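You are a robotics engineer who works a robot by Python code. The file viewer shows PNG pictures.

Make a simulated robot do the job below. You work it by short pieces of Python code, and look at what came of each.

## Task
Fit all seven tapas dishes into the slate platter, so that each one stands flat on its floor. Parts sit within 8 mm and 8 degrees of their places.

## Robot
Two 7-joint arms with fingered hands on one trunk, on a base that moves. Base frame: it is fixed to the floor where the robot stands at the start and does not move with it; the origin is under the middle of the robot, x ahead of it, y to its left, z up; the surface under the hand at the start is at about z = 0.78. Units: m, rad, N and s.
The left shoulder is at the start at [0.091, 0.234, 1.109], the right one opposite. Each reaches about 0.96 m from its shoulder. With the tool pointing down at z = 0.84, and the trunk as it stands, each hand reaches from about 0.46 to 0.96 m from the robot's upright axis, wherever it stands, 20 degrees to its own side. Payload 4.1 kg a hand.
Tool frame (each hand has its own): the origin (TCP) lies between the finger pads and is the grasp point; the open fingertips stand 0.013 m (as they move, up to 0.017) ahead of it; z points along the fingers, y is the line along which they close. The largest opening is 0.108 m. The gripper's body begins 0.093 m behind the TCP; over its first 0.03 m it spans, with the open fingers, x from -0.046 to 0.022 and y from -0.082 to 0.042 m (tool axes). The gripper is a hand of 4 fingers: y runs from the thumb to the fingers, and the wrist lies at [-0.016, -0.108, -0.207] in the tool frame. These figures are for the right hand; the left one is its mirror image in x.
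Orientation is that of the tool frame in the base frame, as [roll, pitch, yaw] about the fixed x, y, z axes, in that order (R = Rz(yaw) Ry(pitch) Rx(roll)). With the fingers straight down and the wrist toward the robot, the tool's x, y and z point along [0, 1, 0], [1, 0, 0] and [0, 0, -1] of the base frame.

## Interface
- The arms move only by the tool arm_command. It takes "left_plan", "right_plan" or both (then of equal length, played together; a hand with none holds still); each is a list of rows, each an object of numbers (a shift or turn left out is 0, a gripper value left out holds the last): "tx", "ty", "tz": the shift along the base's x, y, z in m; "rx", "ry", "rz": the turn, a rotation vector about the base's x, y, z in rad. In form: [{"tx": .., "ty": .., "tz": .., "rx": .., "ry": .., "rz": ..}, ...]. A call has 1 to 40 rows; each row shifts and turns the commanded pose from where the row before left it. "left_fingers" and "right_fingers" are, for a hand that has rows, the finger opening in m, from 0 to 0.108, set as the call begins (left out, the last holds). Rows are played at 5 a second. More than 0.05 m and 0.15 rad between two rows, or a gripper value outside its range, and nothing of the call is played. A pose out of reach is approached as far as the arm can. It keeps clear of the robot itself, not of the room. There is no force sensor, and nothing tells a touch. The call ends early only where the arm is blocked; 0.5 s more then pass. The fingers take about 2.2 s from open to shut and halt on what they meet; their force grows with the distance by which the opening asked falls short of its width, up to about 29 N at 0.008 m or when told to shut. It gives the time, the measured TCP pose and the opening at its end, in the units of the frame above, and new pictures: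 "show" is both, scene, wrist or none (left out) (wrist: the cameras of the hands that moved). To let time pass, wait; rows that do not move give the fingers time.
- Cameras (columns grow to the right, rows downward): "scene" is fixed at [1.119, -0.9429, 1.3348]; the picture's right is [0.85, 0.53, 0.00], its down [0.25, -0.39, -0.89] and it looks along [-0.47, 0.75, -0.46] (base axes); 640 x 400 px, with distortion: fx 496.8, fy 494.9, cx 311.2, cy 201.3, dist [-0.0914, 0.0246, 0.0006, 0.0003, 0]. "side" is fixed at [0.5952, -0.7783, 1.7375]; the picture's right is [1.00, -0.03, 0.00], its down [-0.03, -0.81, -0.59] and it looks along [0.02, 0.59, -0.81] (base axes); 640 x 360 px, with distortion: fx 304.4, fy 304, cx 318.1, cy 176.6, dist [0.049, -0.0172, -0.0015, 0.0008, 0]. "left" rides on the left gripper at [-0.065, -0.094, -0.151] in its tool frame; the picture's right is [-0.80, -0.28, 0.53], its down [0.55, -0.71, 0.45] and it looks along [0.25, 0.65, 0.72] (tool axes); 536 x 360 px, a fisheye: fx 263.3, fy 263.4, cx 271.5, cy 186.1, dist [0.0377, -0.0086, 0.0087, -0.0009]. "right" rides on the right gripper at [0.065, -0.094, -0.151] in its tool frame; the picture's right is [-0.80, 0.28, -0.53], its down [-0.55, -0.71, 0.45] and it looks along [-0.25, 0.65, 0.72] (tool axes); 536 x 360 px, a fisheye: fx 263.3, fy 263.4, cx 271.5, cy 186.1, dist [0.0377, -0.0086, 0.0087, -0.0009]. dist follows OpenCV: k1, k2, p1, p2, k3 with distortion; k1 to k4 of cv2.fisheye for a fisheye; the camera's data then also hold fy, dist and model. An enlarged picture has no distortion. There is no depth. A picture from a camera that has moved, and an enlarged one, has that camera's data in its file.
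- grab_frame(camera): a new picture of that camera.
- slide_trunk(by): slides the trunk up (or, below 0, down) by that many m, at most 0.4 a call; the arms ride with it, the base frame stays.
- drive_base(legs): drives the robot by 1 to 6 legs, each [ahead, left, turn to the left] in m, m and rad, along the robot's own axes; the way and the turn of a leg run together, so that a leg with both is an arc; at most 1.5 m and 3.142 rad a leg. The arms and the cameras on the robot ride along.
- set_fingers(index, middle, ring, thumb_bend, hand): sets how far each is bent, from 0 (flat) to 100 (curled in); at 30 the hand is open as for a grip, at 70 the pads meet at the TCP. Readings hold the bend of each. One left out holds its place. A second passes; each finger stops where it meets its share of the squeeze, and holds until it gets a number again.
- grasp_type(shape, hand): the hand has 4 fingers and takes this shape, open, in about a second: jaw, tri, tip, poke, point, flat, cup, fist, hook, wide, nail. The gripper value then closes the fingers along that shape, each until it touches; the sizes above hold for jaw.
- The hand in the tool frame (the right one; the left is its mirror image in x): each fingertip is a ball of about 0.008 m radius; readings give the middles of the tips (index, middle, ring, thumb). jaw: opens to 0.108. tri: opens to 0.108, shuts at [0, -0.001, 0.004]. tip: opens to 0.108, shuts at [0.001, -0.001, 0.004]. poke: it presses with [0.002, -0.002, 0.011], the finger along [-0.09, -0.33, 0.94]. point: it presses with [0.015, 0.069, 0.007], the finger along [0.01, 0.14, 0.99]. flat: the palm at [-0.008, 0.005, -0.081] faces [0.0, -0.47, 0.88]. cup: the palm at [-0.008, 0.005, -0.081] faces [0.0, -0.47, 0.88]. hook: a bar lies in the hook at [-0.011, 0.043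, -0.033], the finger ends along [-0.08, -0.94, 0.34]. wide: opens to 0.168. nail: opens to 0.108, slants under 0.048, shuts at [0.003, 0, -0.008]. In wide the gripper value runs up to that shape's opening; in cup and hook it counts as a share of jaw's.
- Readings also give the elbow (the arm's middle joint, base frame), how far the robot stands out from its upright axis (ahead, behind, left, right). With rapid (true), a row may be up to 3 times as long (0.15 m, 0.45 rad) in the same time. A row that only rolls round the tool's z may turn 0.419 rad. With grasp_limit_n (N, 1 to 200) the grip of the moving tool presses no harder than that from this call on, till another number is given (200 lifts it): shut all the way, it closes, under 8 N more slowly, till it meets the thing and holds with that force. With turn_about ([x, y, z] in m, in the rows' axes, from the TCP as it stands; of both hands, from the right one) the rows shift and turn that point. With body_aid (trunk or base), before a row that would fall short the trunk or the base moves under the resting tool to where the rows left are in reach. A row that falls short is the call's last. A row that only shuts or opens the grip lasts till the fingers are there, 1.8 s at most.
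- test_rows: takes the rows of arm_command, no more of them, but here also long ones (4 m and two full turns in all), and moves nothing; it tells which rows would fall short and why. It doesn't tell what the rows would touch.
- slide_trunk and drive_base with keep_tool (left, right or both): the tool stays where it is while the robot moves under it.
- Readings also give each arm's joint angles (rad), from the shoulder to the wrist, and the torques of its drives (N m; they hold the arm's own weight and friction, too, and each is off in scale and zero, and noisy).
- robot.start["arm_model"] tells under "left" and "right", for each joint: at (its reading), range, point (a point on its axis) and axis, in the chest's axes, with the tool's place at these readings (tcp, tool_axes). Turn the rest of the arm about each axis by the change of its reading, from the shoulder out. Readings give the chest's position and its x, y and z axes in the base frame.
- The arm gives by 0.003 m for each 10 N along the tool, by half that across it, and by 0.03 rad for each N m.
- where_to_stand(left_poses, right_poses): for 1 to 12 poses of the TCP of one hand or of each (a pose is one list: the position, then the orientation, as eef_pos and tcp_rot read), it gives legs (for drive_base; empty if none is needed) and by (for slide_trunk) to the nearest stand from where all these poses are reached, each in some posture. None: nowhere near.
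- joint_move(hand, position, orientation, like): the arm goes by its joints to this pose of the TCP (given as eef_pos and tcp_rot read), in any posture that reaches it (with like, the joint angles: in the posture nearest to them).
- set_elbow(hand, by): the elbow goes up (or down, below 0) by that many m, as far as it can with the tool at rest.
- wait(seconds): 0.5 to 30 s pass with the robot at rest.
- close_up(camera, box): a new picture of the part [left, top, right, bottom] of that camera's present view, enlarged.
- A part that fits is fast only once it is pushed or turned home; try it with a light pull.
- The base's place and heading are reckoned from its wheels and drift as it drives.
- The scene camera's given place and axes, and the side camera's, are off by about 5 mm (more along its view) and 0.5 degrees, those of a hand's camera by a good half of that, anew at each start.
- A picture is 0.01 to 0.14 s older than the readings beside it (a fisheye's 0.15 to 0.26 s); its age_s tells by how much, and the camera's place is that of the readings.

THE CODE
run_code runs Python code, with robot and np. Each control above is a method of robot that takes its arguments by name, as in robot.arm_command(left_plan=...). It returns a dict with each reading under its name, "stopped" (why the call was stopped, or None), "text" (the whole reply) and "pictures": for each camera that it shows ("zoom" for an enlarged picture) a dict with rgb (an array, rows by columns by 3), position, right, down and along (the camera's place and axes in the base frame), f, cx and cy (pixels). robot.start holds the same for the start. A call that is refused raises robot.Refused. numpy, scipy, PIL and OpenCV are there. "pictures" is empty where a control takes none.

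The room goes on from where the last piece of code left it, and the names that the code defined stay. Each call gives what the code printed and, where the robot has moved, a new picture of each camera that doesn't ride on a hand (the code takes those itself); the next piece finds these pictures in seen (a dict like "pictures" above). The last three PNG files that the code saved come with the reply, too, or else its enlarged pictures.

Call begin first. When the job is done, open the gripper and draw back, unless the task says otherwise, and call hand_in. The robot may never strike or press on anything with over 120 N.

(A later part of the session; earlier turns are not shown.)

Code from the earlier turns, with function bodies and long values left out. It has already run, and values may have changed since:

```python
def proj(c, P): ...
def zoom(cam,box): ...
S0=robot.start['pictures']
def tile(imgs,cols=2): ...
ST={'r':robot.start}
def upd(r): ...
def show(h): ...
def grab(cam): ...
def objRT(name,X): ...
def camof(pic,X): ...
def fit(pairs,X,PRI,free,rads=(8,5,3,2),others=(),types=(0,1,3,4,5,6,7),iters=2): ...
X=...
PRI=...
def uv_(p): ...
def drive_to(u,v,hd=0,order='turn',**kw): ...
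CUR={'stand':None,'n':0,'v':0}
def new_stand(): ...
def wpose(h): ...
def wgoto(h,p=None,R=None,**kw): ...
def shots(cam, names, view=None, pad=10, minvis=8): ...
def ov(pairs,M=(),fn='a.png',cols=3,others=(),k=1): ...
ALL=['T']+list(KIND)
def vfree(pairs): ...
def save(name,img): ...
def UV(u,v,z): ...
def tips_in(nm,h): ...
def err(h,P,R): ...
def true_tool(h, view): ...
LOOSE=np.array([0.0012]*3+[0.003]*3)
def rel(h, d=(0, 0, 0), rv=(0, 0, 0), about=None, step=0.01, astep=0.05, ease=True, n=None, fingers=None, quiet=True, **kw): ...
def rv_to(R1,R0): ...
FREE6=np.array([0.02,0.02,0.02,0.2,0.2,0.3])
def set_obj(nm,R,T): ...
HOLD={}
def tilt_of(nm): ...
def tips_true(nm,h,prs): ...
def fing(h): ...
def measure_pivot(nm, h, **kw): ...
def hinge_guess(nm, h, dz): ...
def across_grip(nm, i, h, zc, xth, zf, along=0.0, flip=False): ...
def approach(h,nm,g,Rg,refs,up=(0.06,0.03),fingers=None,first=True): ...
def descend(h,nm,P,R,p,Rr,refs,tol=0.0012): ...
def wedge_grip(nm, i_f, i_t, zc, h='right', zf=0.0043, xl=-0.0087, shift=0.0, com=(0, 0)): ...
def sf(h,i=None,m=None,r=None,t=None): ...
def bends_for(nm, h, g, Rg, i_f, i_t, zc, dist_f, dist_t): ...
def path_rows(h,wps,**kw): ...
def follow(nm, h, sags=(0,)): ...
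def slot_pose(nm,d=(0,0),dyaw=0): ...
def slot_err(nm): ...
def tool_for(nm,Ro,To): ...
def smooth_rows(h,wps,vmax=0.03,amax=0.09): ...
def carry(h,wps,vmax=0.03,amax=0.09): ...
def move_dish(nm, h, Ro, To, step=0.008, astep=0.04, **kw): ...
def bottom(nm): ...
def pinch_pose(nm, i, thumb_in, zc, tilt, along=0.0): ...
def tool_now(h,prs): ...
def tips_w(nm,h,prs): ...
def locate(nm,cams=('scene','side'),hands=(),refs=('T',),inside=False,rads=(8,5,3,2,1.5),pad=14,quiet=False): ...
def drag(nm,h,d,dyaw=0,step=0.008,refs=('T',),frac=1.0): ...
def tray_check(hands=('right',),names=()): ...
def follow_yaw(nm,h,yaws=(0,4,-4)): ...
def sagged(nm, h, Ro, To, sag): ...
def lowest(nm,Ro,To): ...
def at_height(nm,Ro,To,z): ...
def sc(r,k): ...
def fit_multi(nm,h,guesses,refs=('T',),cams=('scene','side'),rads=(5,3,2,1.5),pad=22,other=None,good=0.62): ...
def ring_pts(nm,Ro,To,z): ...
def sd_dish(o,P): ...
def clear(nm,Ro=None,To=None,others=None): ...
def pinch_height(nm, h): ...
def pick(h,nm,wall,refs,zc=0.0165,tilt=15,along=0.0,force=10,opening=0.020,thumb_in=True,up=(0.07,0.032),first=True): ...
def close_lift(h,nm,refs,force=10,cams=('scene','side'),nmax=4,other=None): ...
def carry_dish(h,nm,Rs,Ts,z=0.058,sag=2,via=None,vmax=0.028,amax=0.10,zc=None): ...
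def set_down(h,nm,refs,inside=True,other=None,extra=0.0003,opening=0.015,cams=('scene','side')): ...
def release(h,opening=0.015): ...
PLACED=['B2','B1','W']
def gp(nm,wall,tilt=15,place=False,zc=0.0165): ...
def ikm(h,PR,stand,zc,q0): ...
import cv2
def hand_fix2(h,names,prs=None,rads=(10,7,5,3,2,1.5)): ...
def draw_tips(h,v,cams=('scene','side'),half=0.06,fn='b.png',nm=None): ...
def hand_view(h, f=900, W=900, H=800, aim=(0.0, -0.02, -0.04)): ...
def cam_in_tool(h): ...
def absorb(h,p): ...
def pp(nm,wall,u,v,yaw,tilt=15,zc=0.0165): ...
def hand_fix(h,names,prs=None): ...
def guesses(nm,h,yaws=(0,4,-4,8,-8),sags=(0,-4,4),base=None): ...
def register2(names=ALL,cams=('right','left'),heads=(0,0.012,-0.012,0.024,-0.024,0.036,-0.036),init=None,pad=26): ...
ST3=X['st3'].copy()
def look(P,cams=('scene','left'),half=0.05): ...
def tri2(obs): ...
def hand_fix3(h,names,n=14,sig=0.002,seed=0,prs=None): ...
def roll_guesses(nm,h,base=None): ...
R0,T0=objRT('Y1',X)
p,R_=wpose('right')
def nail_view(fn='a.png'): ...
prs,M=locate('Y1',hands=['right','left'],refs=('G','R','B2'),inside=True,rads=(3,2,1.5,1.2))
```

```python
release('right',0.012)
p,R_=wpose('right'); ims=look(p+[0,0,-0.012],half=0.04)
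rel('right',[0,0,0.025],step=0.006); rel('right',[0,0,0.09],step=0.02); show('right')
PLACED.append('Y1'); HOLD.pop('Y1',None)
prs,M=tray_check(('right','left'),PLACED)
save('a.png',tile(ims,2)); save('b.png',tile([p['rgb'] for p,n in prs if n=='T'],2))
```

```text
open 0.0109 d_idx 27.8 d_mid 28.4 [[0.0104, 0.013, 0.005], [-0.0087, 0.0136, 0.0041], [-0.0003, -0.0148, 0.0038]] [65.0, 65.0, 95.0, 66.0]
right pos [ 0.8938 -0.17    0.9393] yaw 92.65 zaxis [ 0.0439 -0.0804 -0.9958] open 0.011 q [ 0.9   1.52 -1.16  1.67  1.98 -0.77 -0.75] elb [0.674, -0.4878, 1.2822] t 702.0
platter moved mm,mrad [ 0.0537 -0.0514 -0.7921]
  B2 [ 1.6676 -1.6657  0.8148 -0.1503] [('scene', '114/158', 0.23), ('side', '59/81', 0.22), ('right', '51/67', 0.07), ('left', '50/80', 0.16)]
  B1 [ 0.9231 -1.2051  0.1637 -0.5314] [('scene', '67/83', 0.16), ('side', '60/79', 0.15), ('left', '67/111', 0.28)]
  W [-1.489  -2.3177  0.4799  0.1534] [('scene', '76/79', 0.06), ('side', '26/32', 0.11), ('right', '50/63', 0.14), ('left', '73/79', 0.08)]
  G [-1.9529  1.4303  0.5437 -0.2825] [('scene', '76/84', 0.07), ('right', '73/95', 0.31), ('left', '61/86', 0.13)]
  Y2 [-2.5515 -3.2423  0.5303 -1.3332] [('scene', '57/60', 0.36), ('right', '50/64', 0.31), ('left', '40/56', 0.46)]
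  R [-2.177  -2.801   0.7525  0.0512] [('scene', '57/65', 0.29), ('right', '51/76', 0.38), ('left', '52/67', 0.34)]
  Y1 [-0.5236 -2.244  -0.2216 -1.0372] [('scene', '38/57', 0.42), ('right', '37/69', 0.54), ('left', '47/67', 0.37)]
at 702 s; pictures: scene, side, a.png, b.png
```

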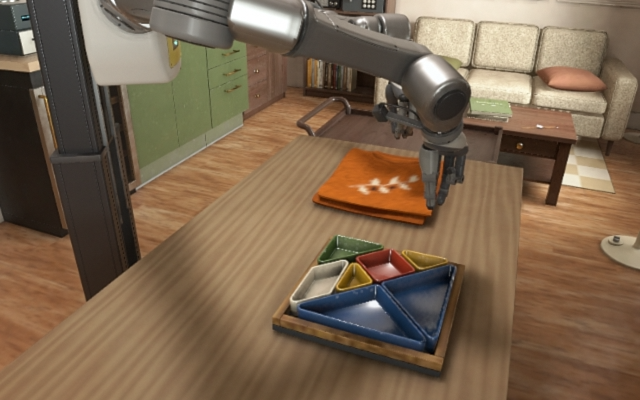

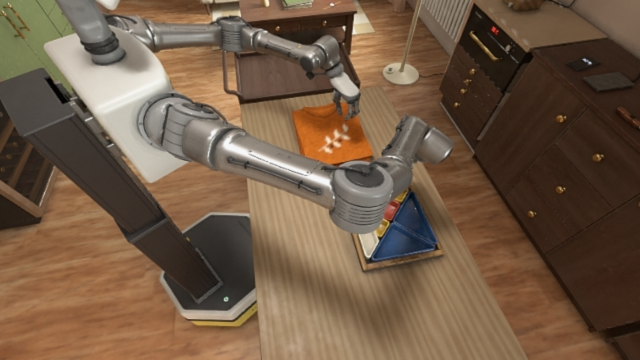

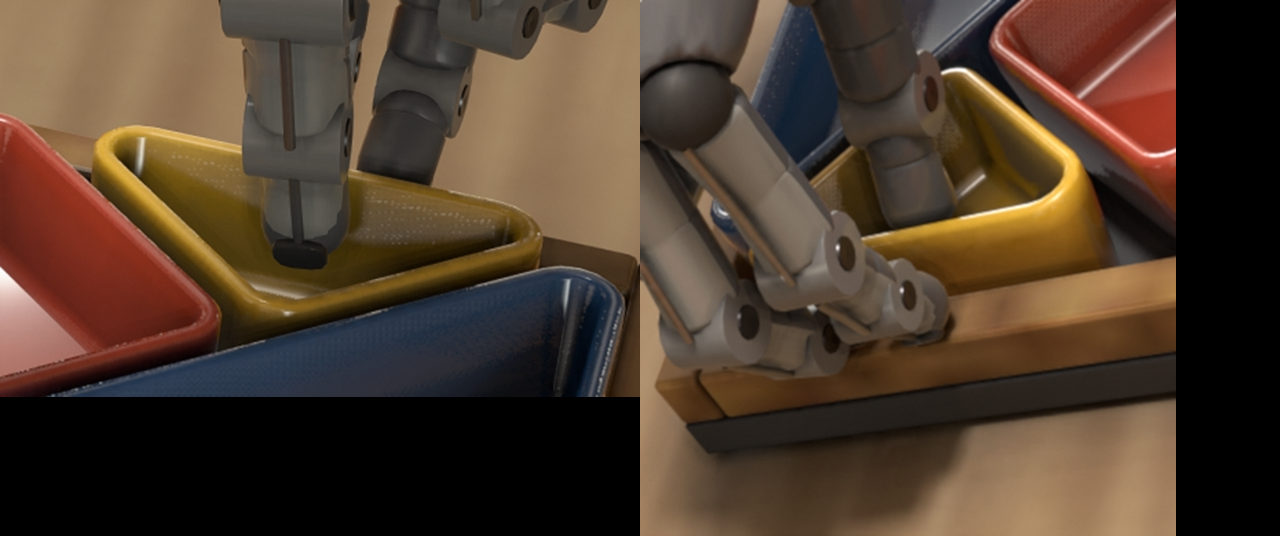

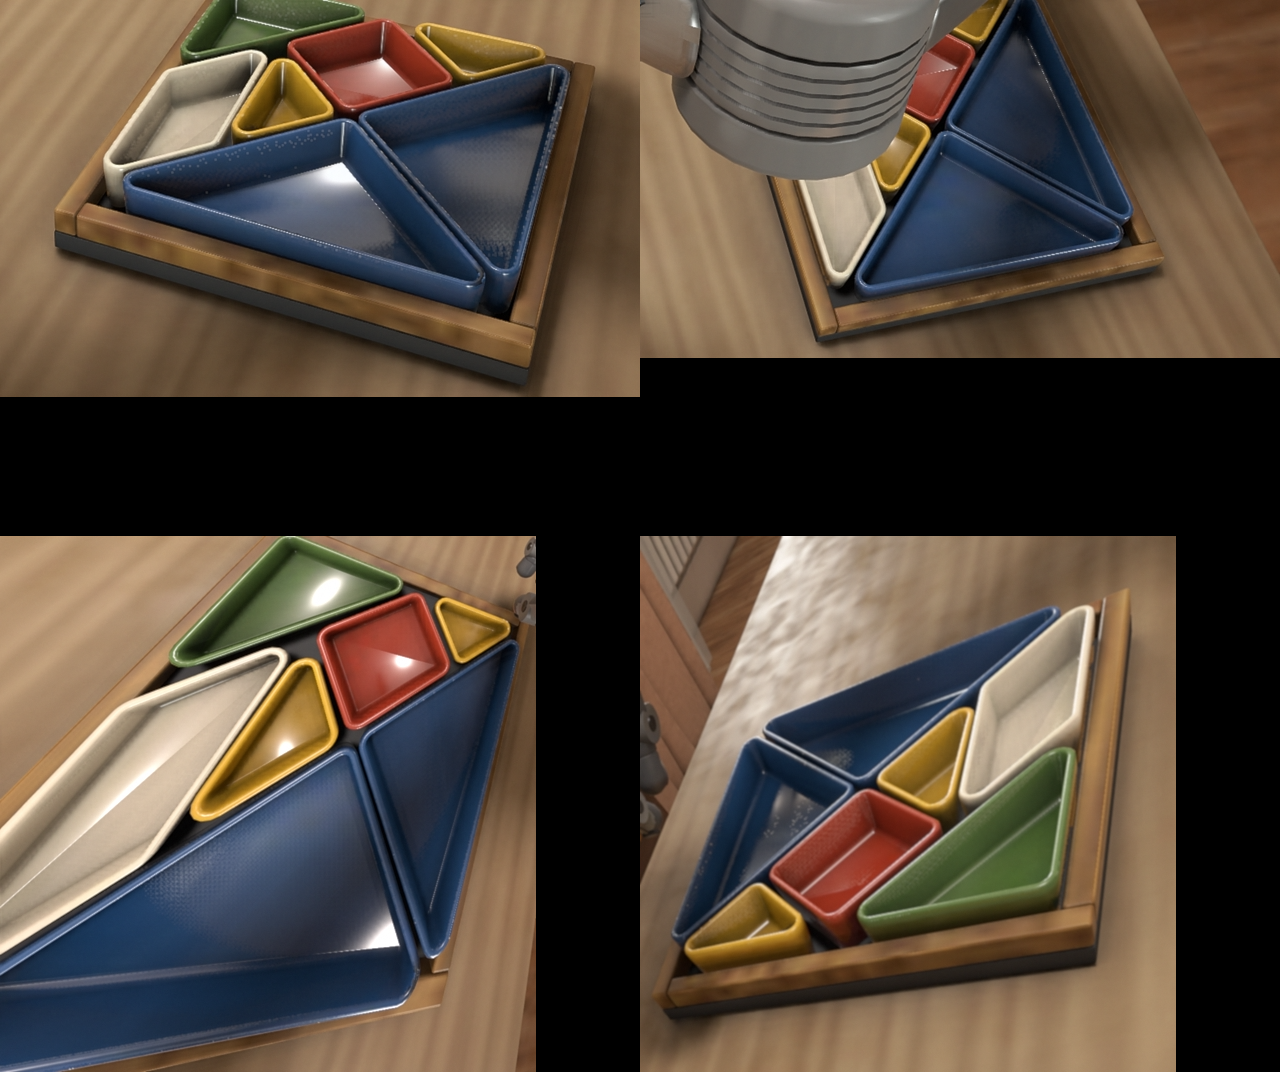

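```python
X['st3'][:]=ST3
wgoto('left',UV(0.60,0.22,1.13),0,step=0.04,fingers=0.108)
wgoto('right',UV(0.76,-0.28,1.06),55,step=0.03,astep=0.1,fingers=0.108)
print(uv_(ST['r']['right_elbow']),uv_(ST['r']['left_elbow']))
drive_to(0.03,-0.2,-15,order='move')
show('left'); show('right')
```

```text
left pos [0.5449 0.3206 1.13  ] yaw 0.41 zaxis [ 0.0046 -0.004  -1.    ] open 0.1057 q [ 1.22  0.91 -0.9   1.98  1.23 -1.25  0.57] elb [0.1132, 0.4197, 1.2386] t 704.5
right pos [ 0.7963 -0.1408  1.0621] yaw 55.70 zaxis [ 0.002  -0.0006 -1.    ] open 0.1052 q [ 0.93  1.81 -1.16  2.29  1.16 -0.68  0.76] elb [0.6152, -0.5504, 1.3547] t 706.7
[ 0.5103 -0.6489  1.3547] [0.1858 0.3948 1.2379]
base [  0.027   -0.2017 -16.8755]
left pos [ 0.7267 -0.1775  1.1303] yaw -48.12 zaxis [ 0.0004 -0.0004 -1.    ] open 0.1057 q [ 1.23  0.91 -0.9   1.98  1.23 -1.26  0.57] elb [0.5155, 0.2101, 1.2371] t 709.9
right pos [ 0.5478 -0.6719  1.0631] yaw 7.29 zaxis [-0.0022 -0.0033 -1.    ] open 0.1052 q [ 0.93  1.81 -1.16  2.29  1.16 -0.68  0.76] elb [0.1249, -0.8094, 1.3574] t 709.9
at 710 s; pictures: scene, side
```

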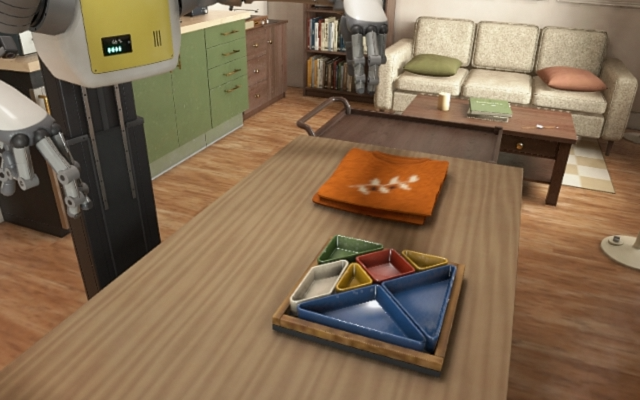

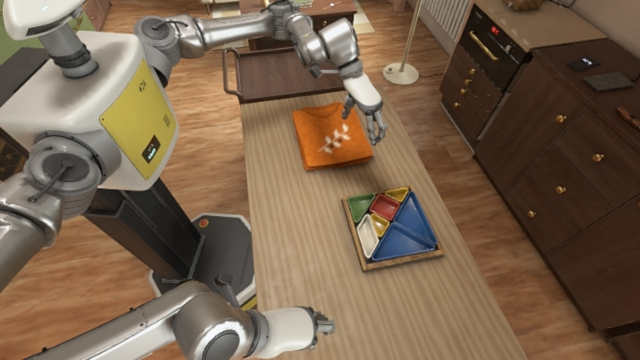

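```python
upd(robot.wait(seconds=2))
new_stand()
prs,M=register2(names=['T','B1','B2','W','G','R','Y1','Y2'],heads=(0,0.012,-0.012,0.024,-0.024))
prs,M=tray_check(('right','left'),PLACED)
vs=vfree(prs)
for nm in PLACED: PRI[nm]=(X[nm].copy(),FREE6)
M,sd=fit(prs,X,PRI,PLACED+vs,rads=(1.5,1.2),others=ALL,types=range(8))
for nm in PLACED:
    e=slot_err(nm); print(nm,'off %.1f mm, yaw %.1f deg,'%(np.hypot(e[0],e[1]),e[3]),tilt_of(nm))
save('a.png',tile([p['rgb'] for p,n in prs if n=='T'],2))
a=np.hstack([cv2.resize(S0['side']['rgb'][60:300,200:500],None,fx=2.5,fy=2.5),cv2.resize(grab('side')['rgb'][60:300,200:500],None,fx=2.5,fy=2.5)]); save('b.png',a)
```

```text
0 601 1290 [ 1.9668 12.4088 -1.4734 -1.0085 -0.2159  6.0287]
0.012 601 1290 [ 1.9626 12.4098 -1.4493 -1.0906 -0.3977  6.1213]
-0.012 600 1290 [ 1.8568 12.2795 -1.2913 -1.1958 -0.2246  5.8184]
0.024 523 1290 [ 1.4852 12.0181 -1.0796 -1.2876 -0.0506  6.2766]
-0.024 608 1286 [ 1.94   12.5655 -1.2952 -2.1128 -0.0912  4.794 ]
right w288 T n=74/151 med|r|=0.65mm in=0.70
right w288 B1 n=52/72 med|r|=0.55mm in=0.63
right w288 B2 n=69/112 med|r|=0.37mm in=0.99
right w288 W n=79/87 med|r|=0.13mm in=1.00
right w288 G n=60/89 med|r|=0.26mm in=1.00
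right w288 R n=46/69 med|r|=0.25mm in=0.89
right w288 Y1 n=37/60 med|r|=0.53mm in=0.62
right w288 Y2 n=48/60 med|r|=0.36mm in=0.79
left w289 B1 n=63/118 med|r|=0.52mm in=0.71
left w289 B2 n=59/123 med|r|=0.42mm in=0.88
left w289 W n=68/80 med|r|=0.10mm in=1.00
left w289 G n=70/89 med|r|=0.17mm in=1.00
left w289 R n=64/88 med|r|=0.38mm in=0.77
left w289 Y1 n=12/25 med|r|=0.88mm in=0.42
left w289 Y2 n=47/63 med|r|=0.24mm in=0.81
platter moved mm,mrad [ 0.0491  0.214  -1.2673]
  B2 [ 1.0327 -2.0311  0.9393 -0.0625] [('scene', '79/157', 0.31), ('side', '79/117', 0.13), ('right', '97/111', 0.08), ('left', '125/148', 0.14)]
  B1 [ 1.555  -1.2526  0.3991 -0.5586] [('scene', '66/81', 0.18), ('side', '53/81', 0.4), ('right', '44/73', 0.24), ('left', '60/105', 0.19)]
  W [-1.6175 -2.5773  0.3357  0.1525] [('scene', '77/79', 0.07), ('side', '76/85', 0.14), ('right', '77/87', 0.03), ('left', '78/83', 0.05)]
  G [-2.4341  1.4003  0.1916 -0.1872] [('scene', '73/84', 0.07), ('side', '72/89', 0.2), ('right', '71/89', 0.16), ('left', '71/88', 0.09)]
  Y2 [-2.3953 -3.9187  0.8011 -1.3871] [('scene', '50/60', 0.28), ('side', '54/62', 0.15), ('right', '53/61', 0.1), ('left', '51/63', 0.19)]
  R [-2.4855 -3.3035  0.8991  0.8687] [('scene', '55/64', 0.29), ('side', '53/71', 0.37), ('right', '58/69', 0.13), ('left', '69/88', 0.11)]
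  Y1 [ 0.1005 -1.1672  0.3351  0.441 ] [('scene', '54/57', 0.24), ('side', '49/63', 0.21), ('right', '47/60', 0.11), ('left', '55/67', 0.06)]
B2 off 2.3 mm, yaw -0.1 deg, tilt about dish x,y (deg) [0.18 0.13]; bottom height mm 14.3..14.9
B1 off 2.0 mm, yaw -0.6 deg, tilt about dish x,y (deg) [0.41 0.07]; bottom height mm 13.7..14.6
W off 3.0 mm, yaw 0.2 deg, tilt about dish x,y (deg) [-0.01  0.08]; bottom height mm 13.8..14.0
G off 2.8 mm, yaw -0.2 deg, tilt about dish x,y (deg) [ 0.04 -0.09]; bottom height mm 13.7..13.9
Y2 off 4.4 mm, yaw -1.4 deg, tilt about dish x,y (deg) [0.8  0.23]; bottom height mm 13.9..14.7
R off 4.2 mm, yaw 0.8 deg, tilt about dish x,y (deg) [-0.13 -0.18]; bottom height mm 14.4..14.8
Y1 off 1.3 mm, yaw 0.2 deg, tilt about dish x,y (deg) [0.54 0.37]; bottom height mm 13.6..14.3
at 712 s; pictures: scene, side, a.png, b.png
```

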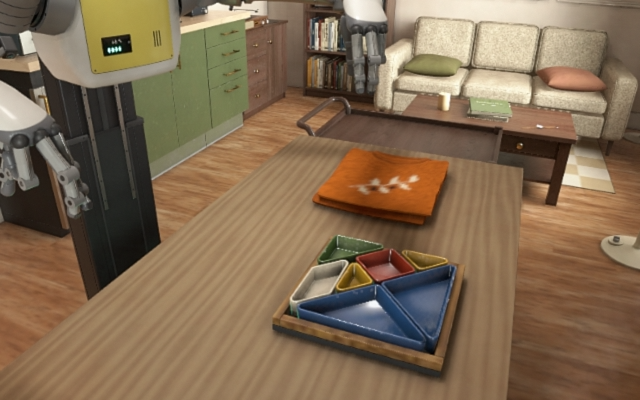

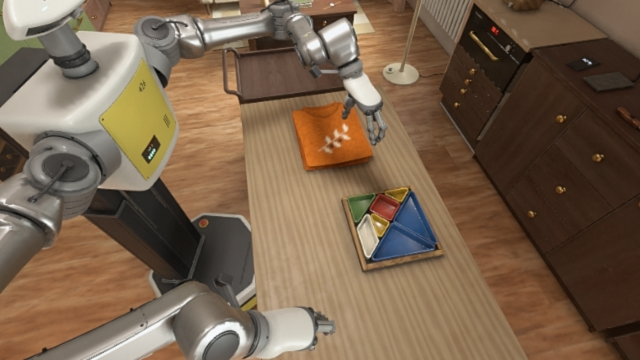

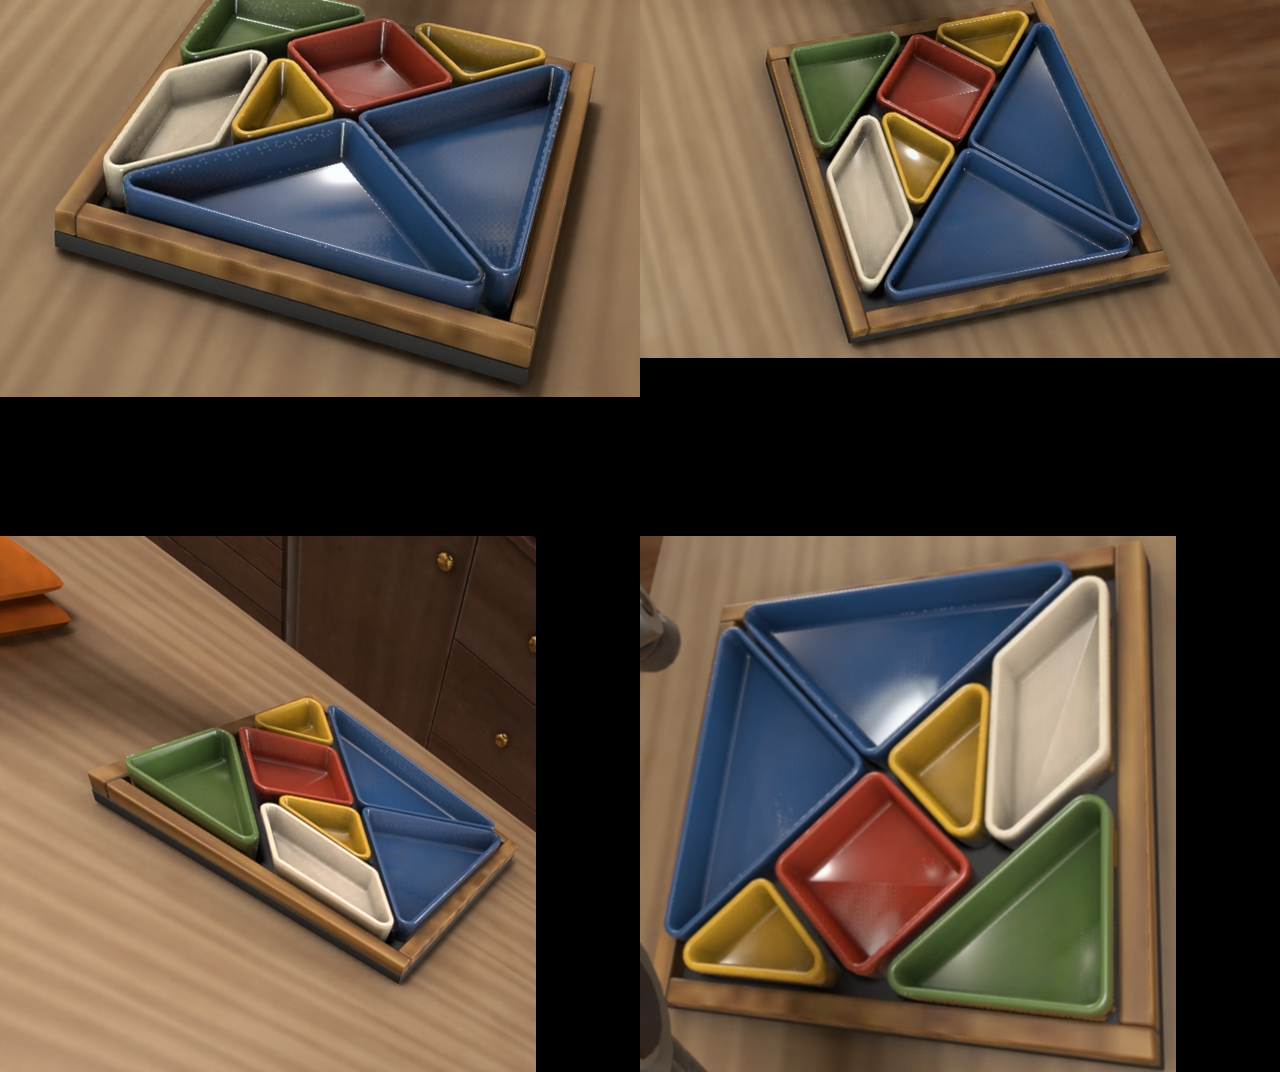

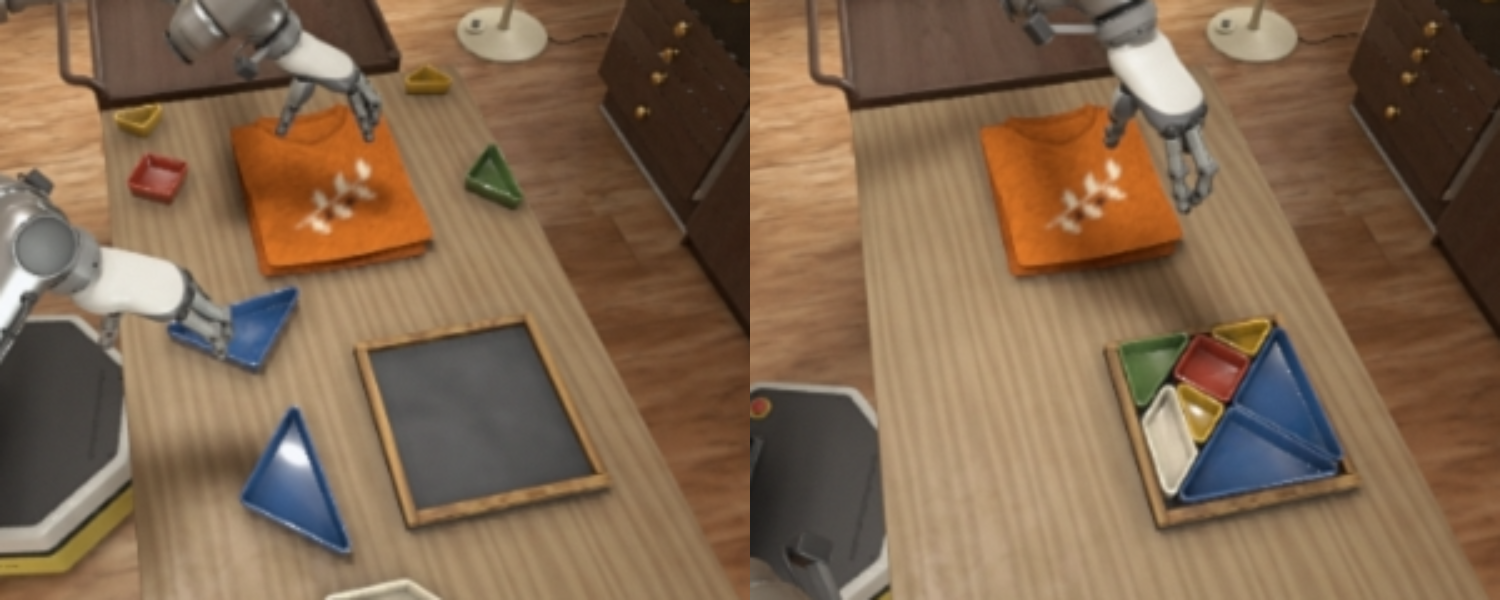

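Request:
hand_in()

```text
Handed in.
```

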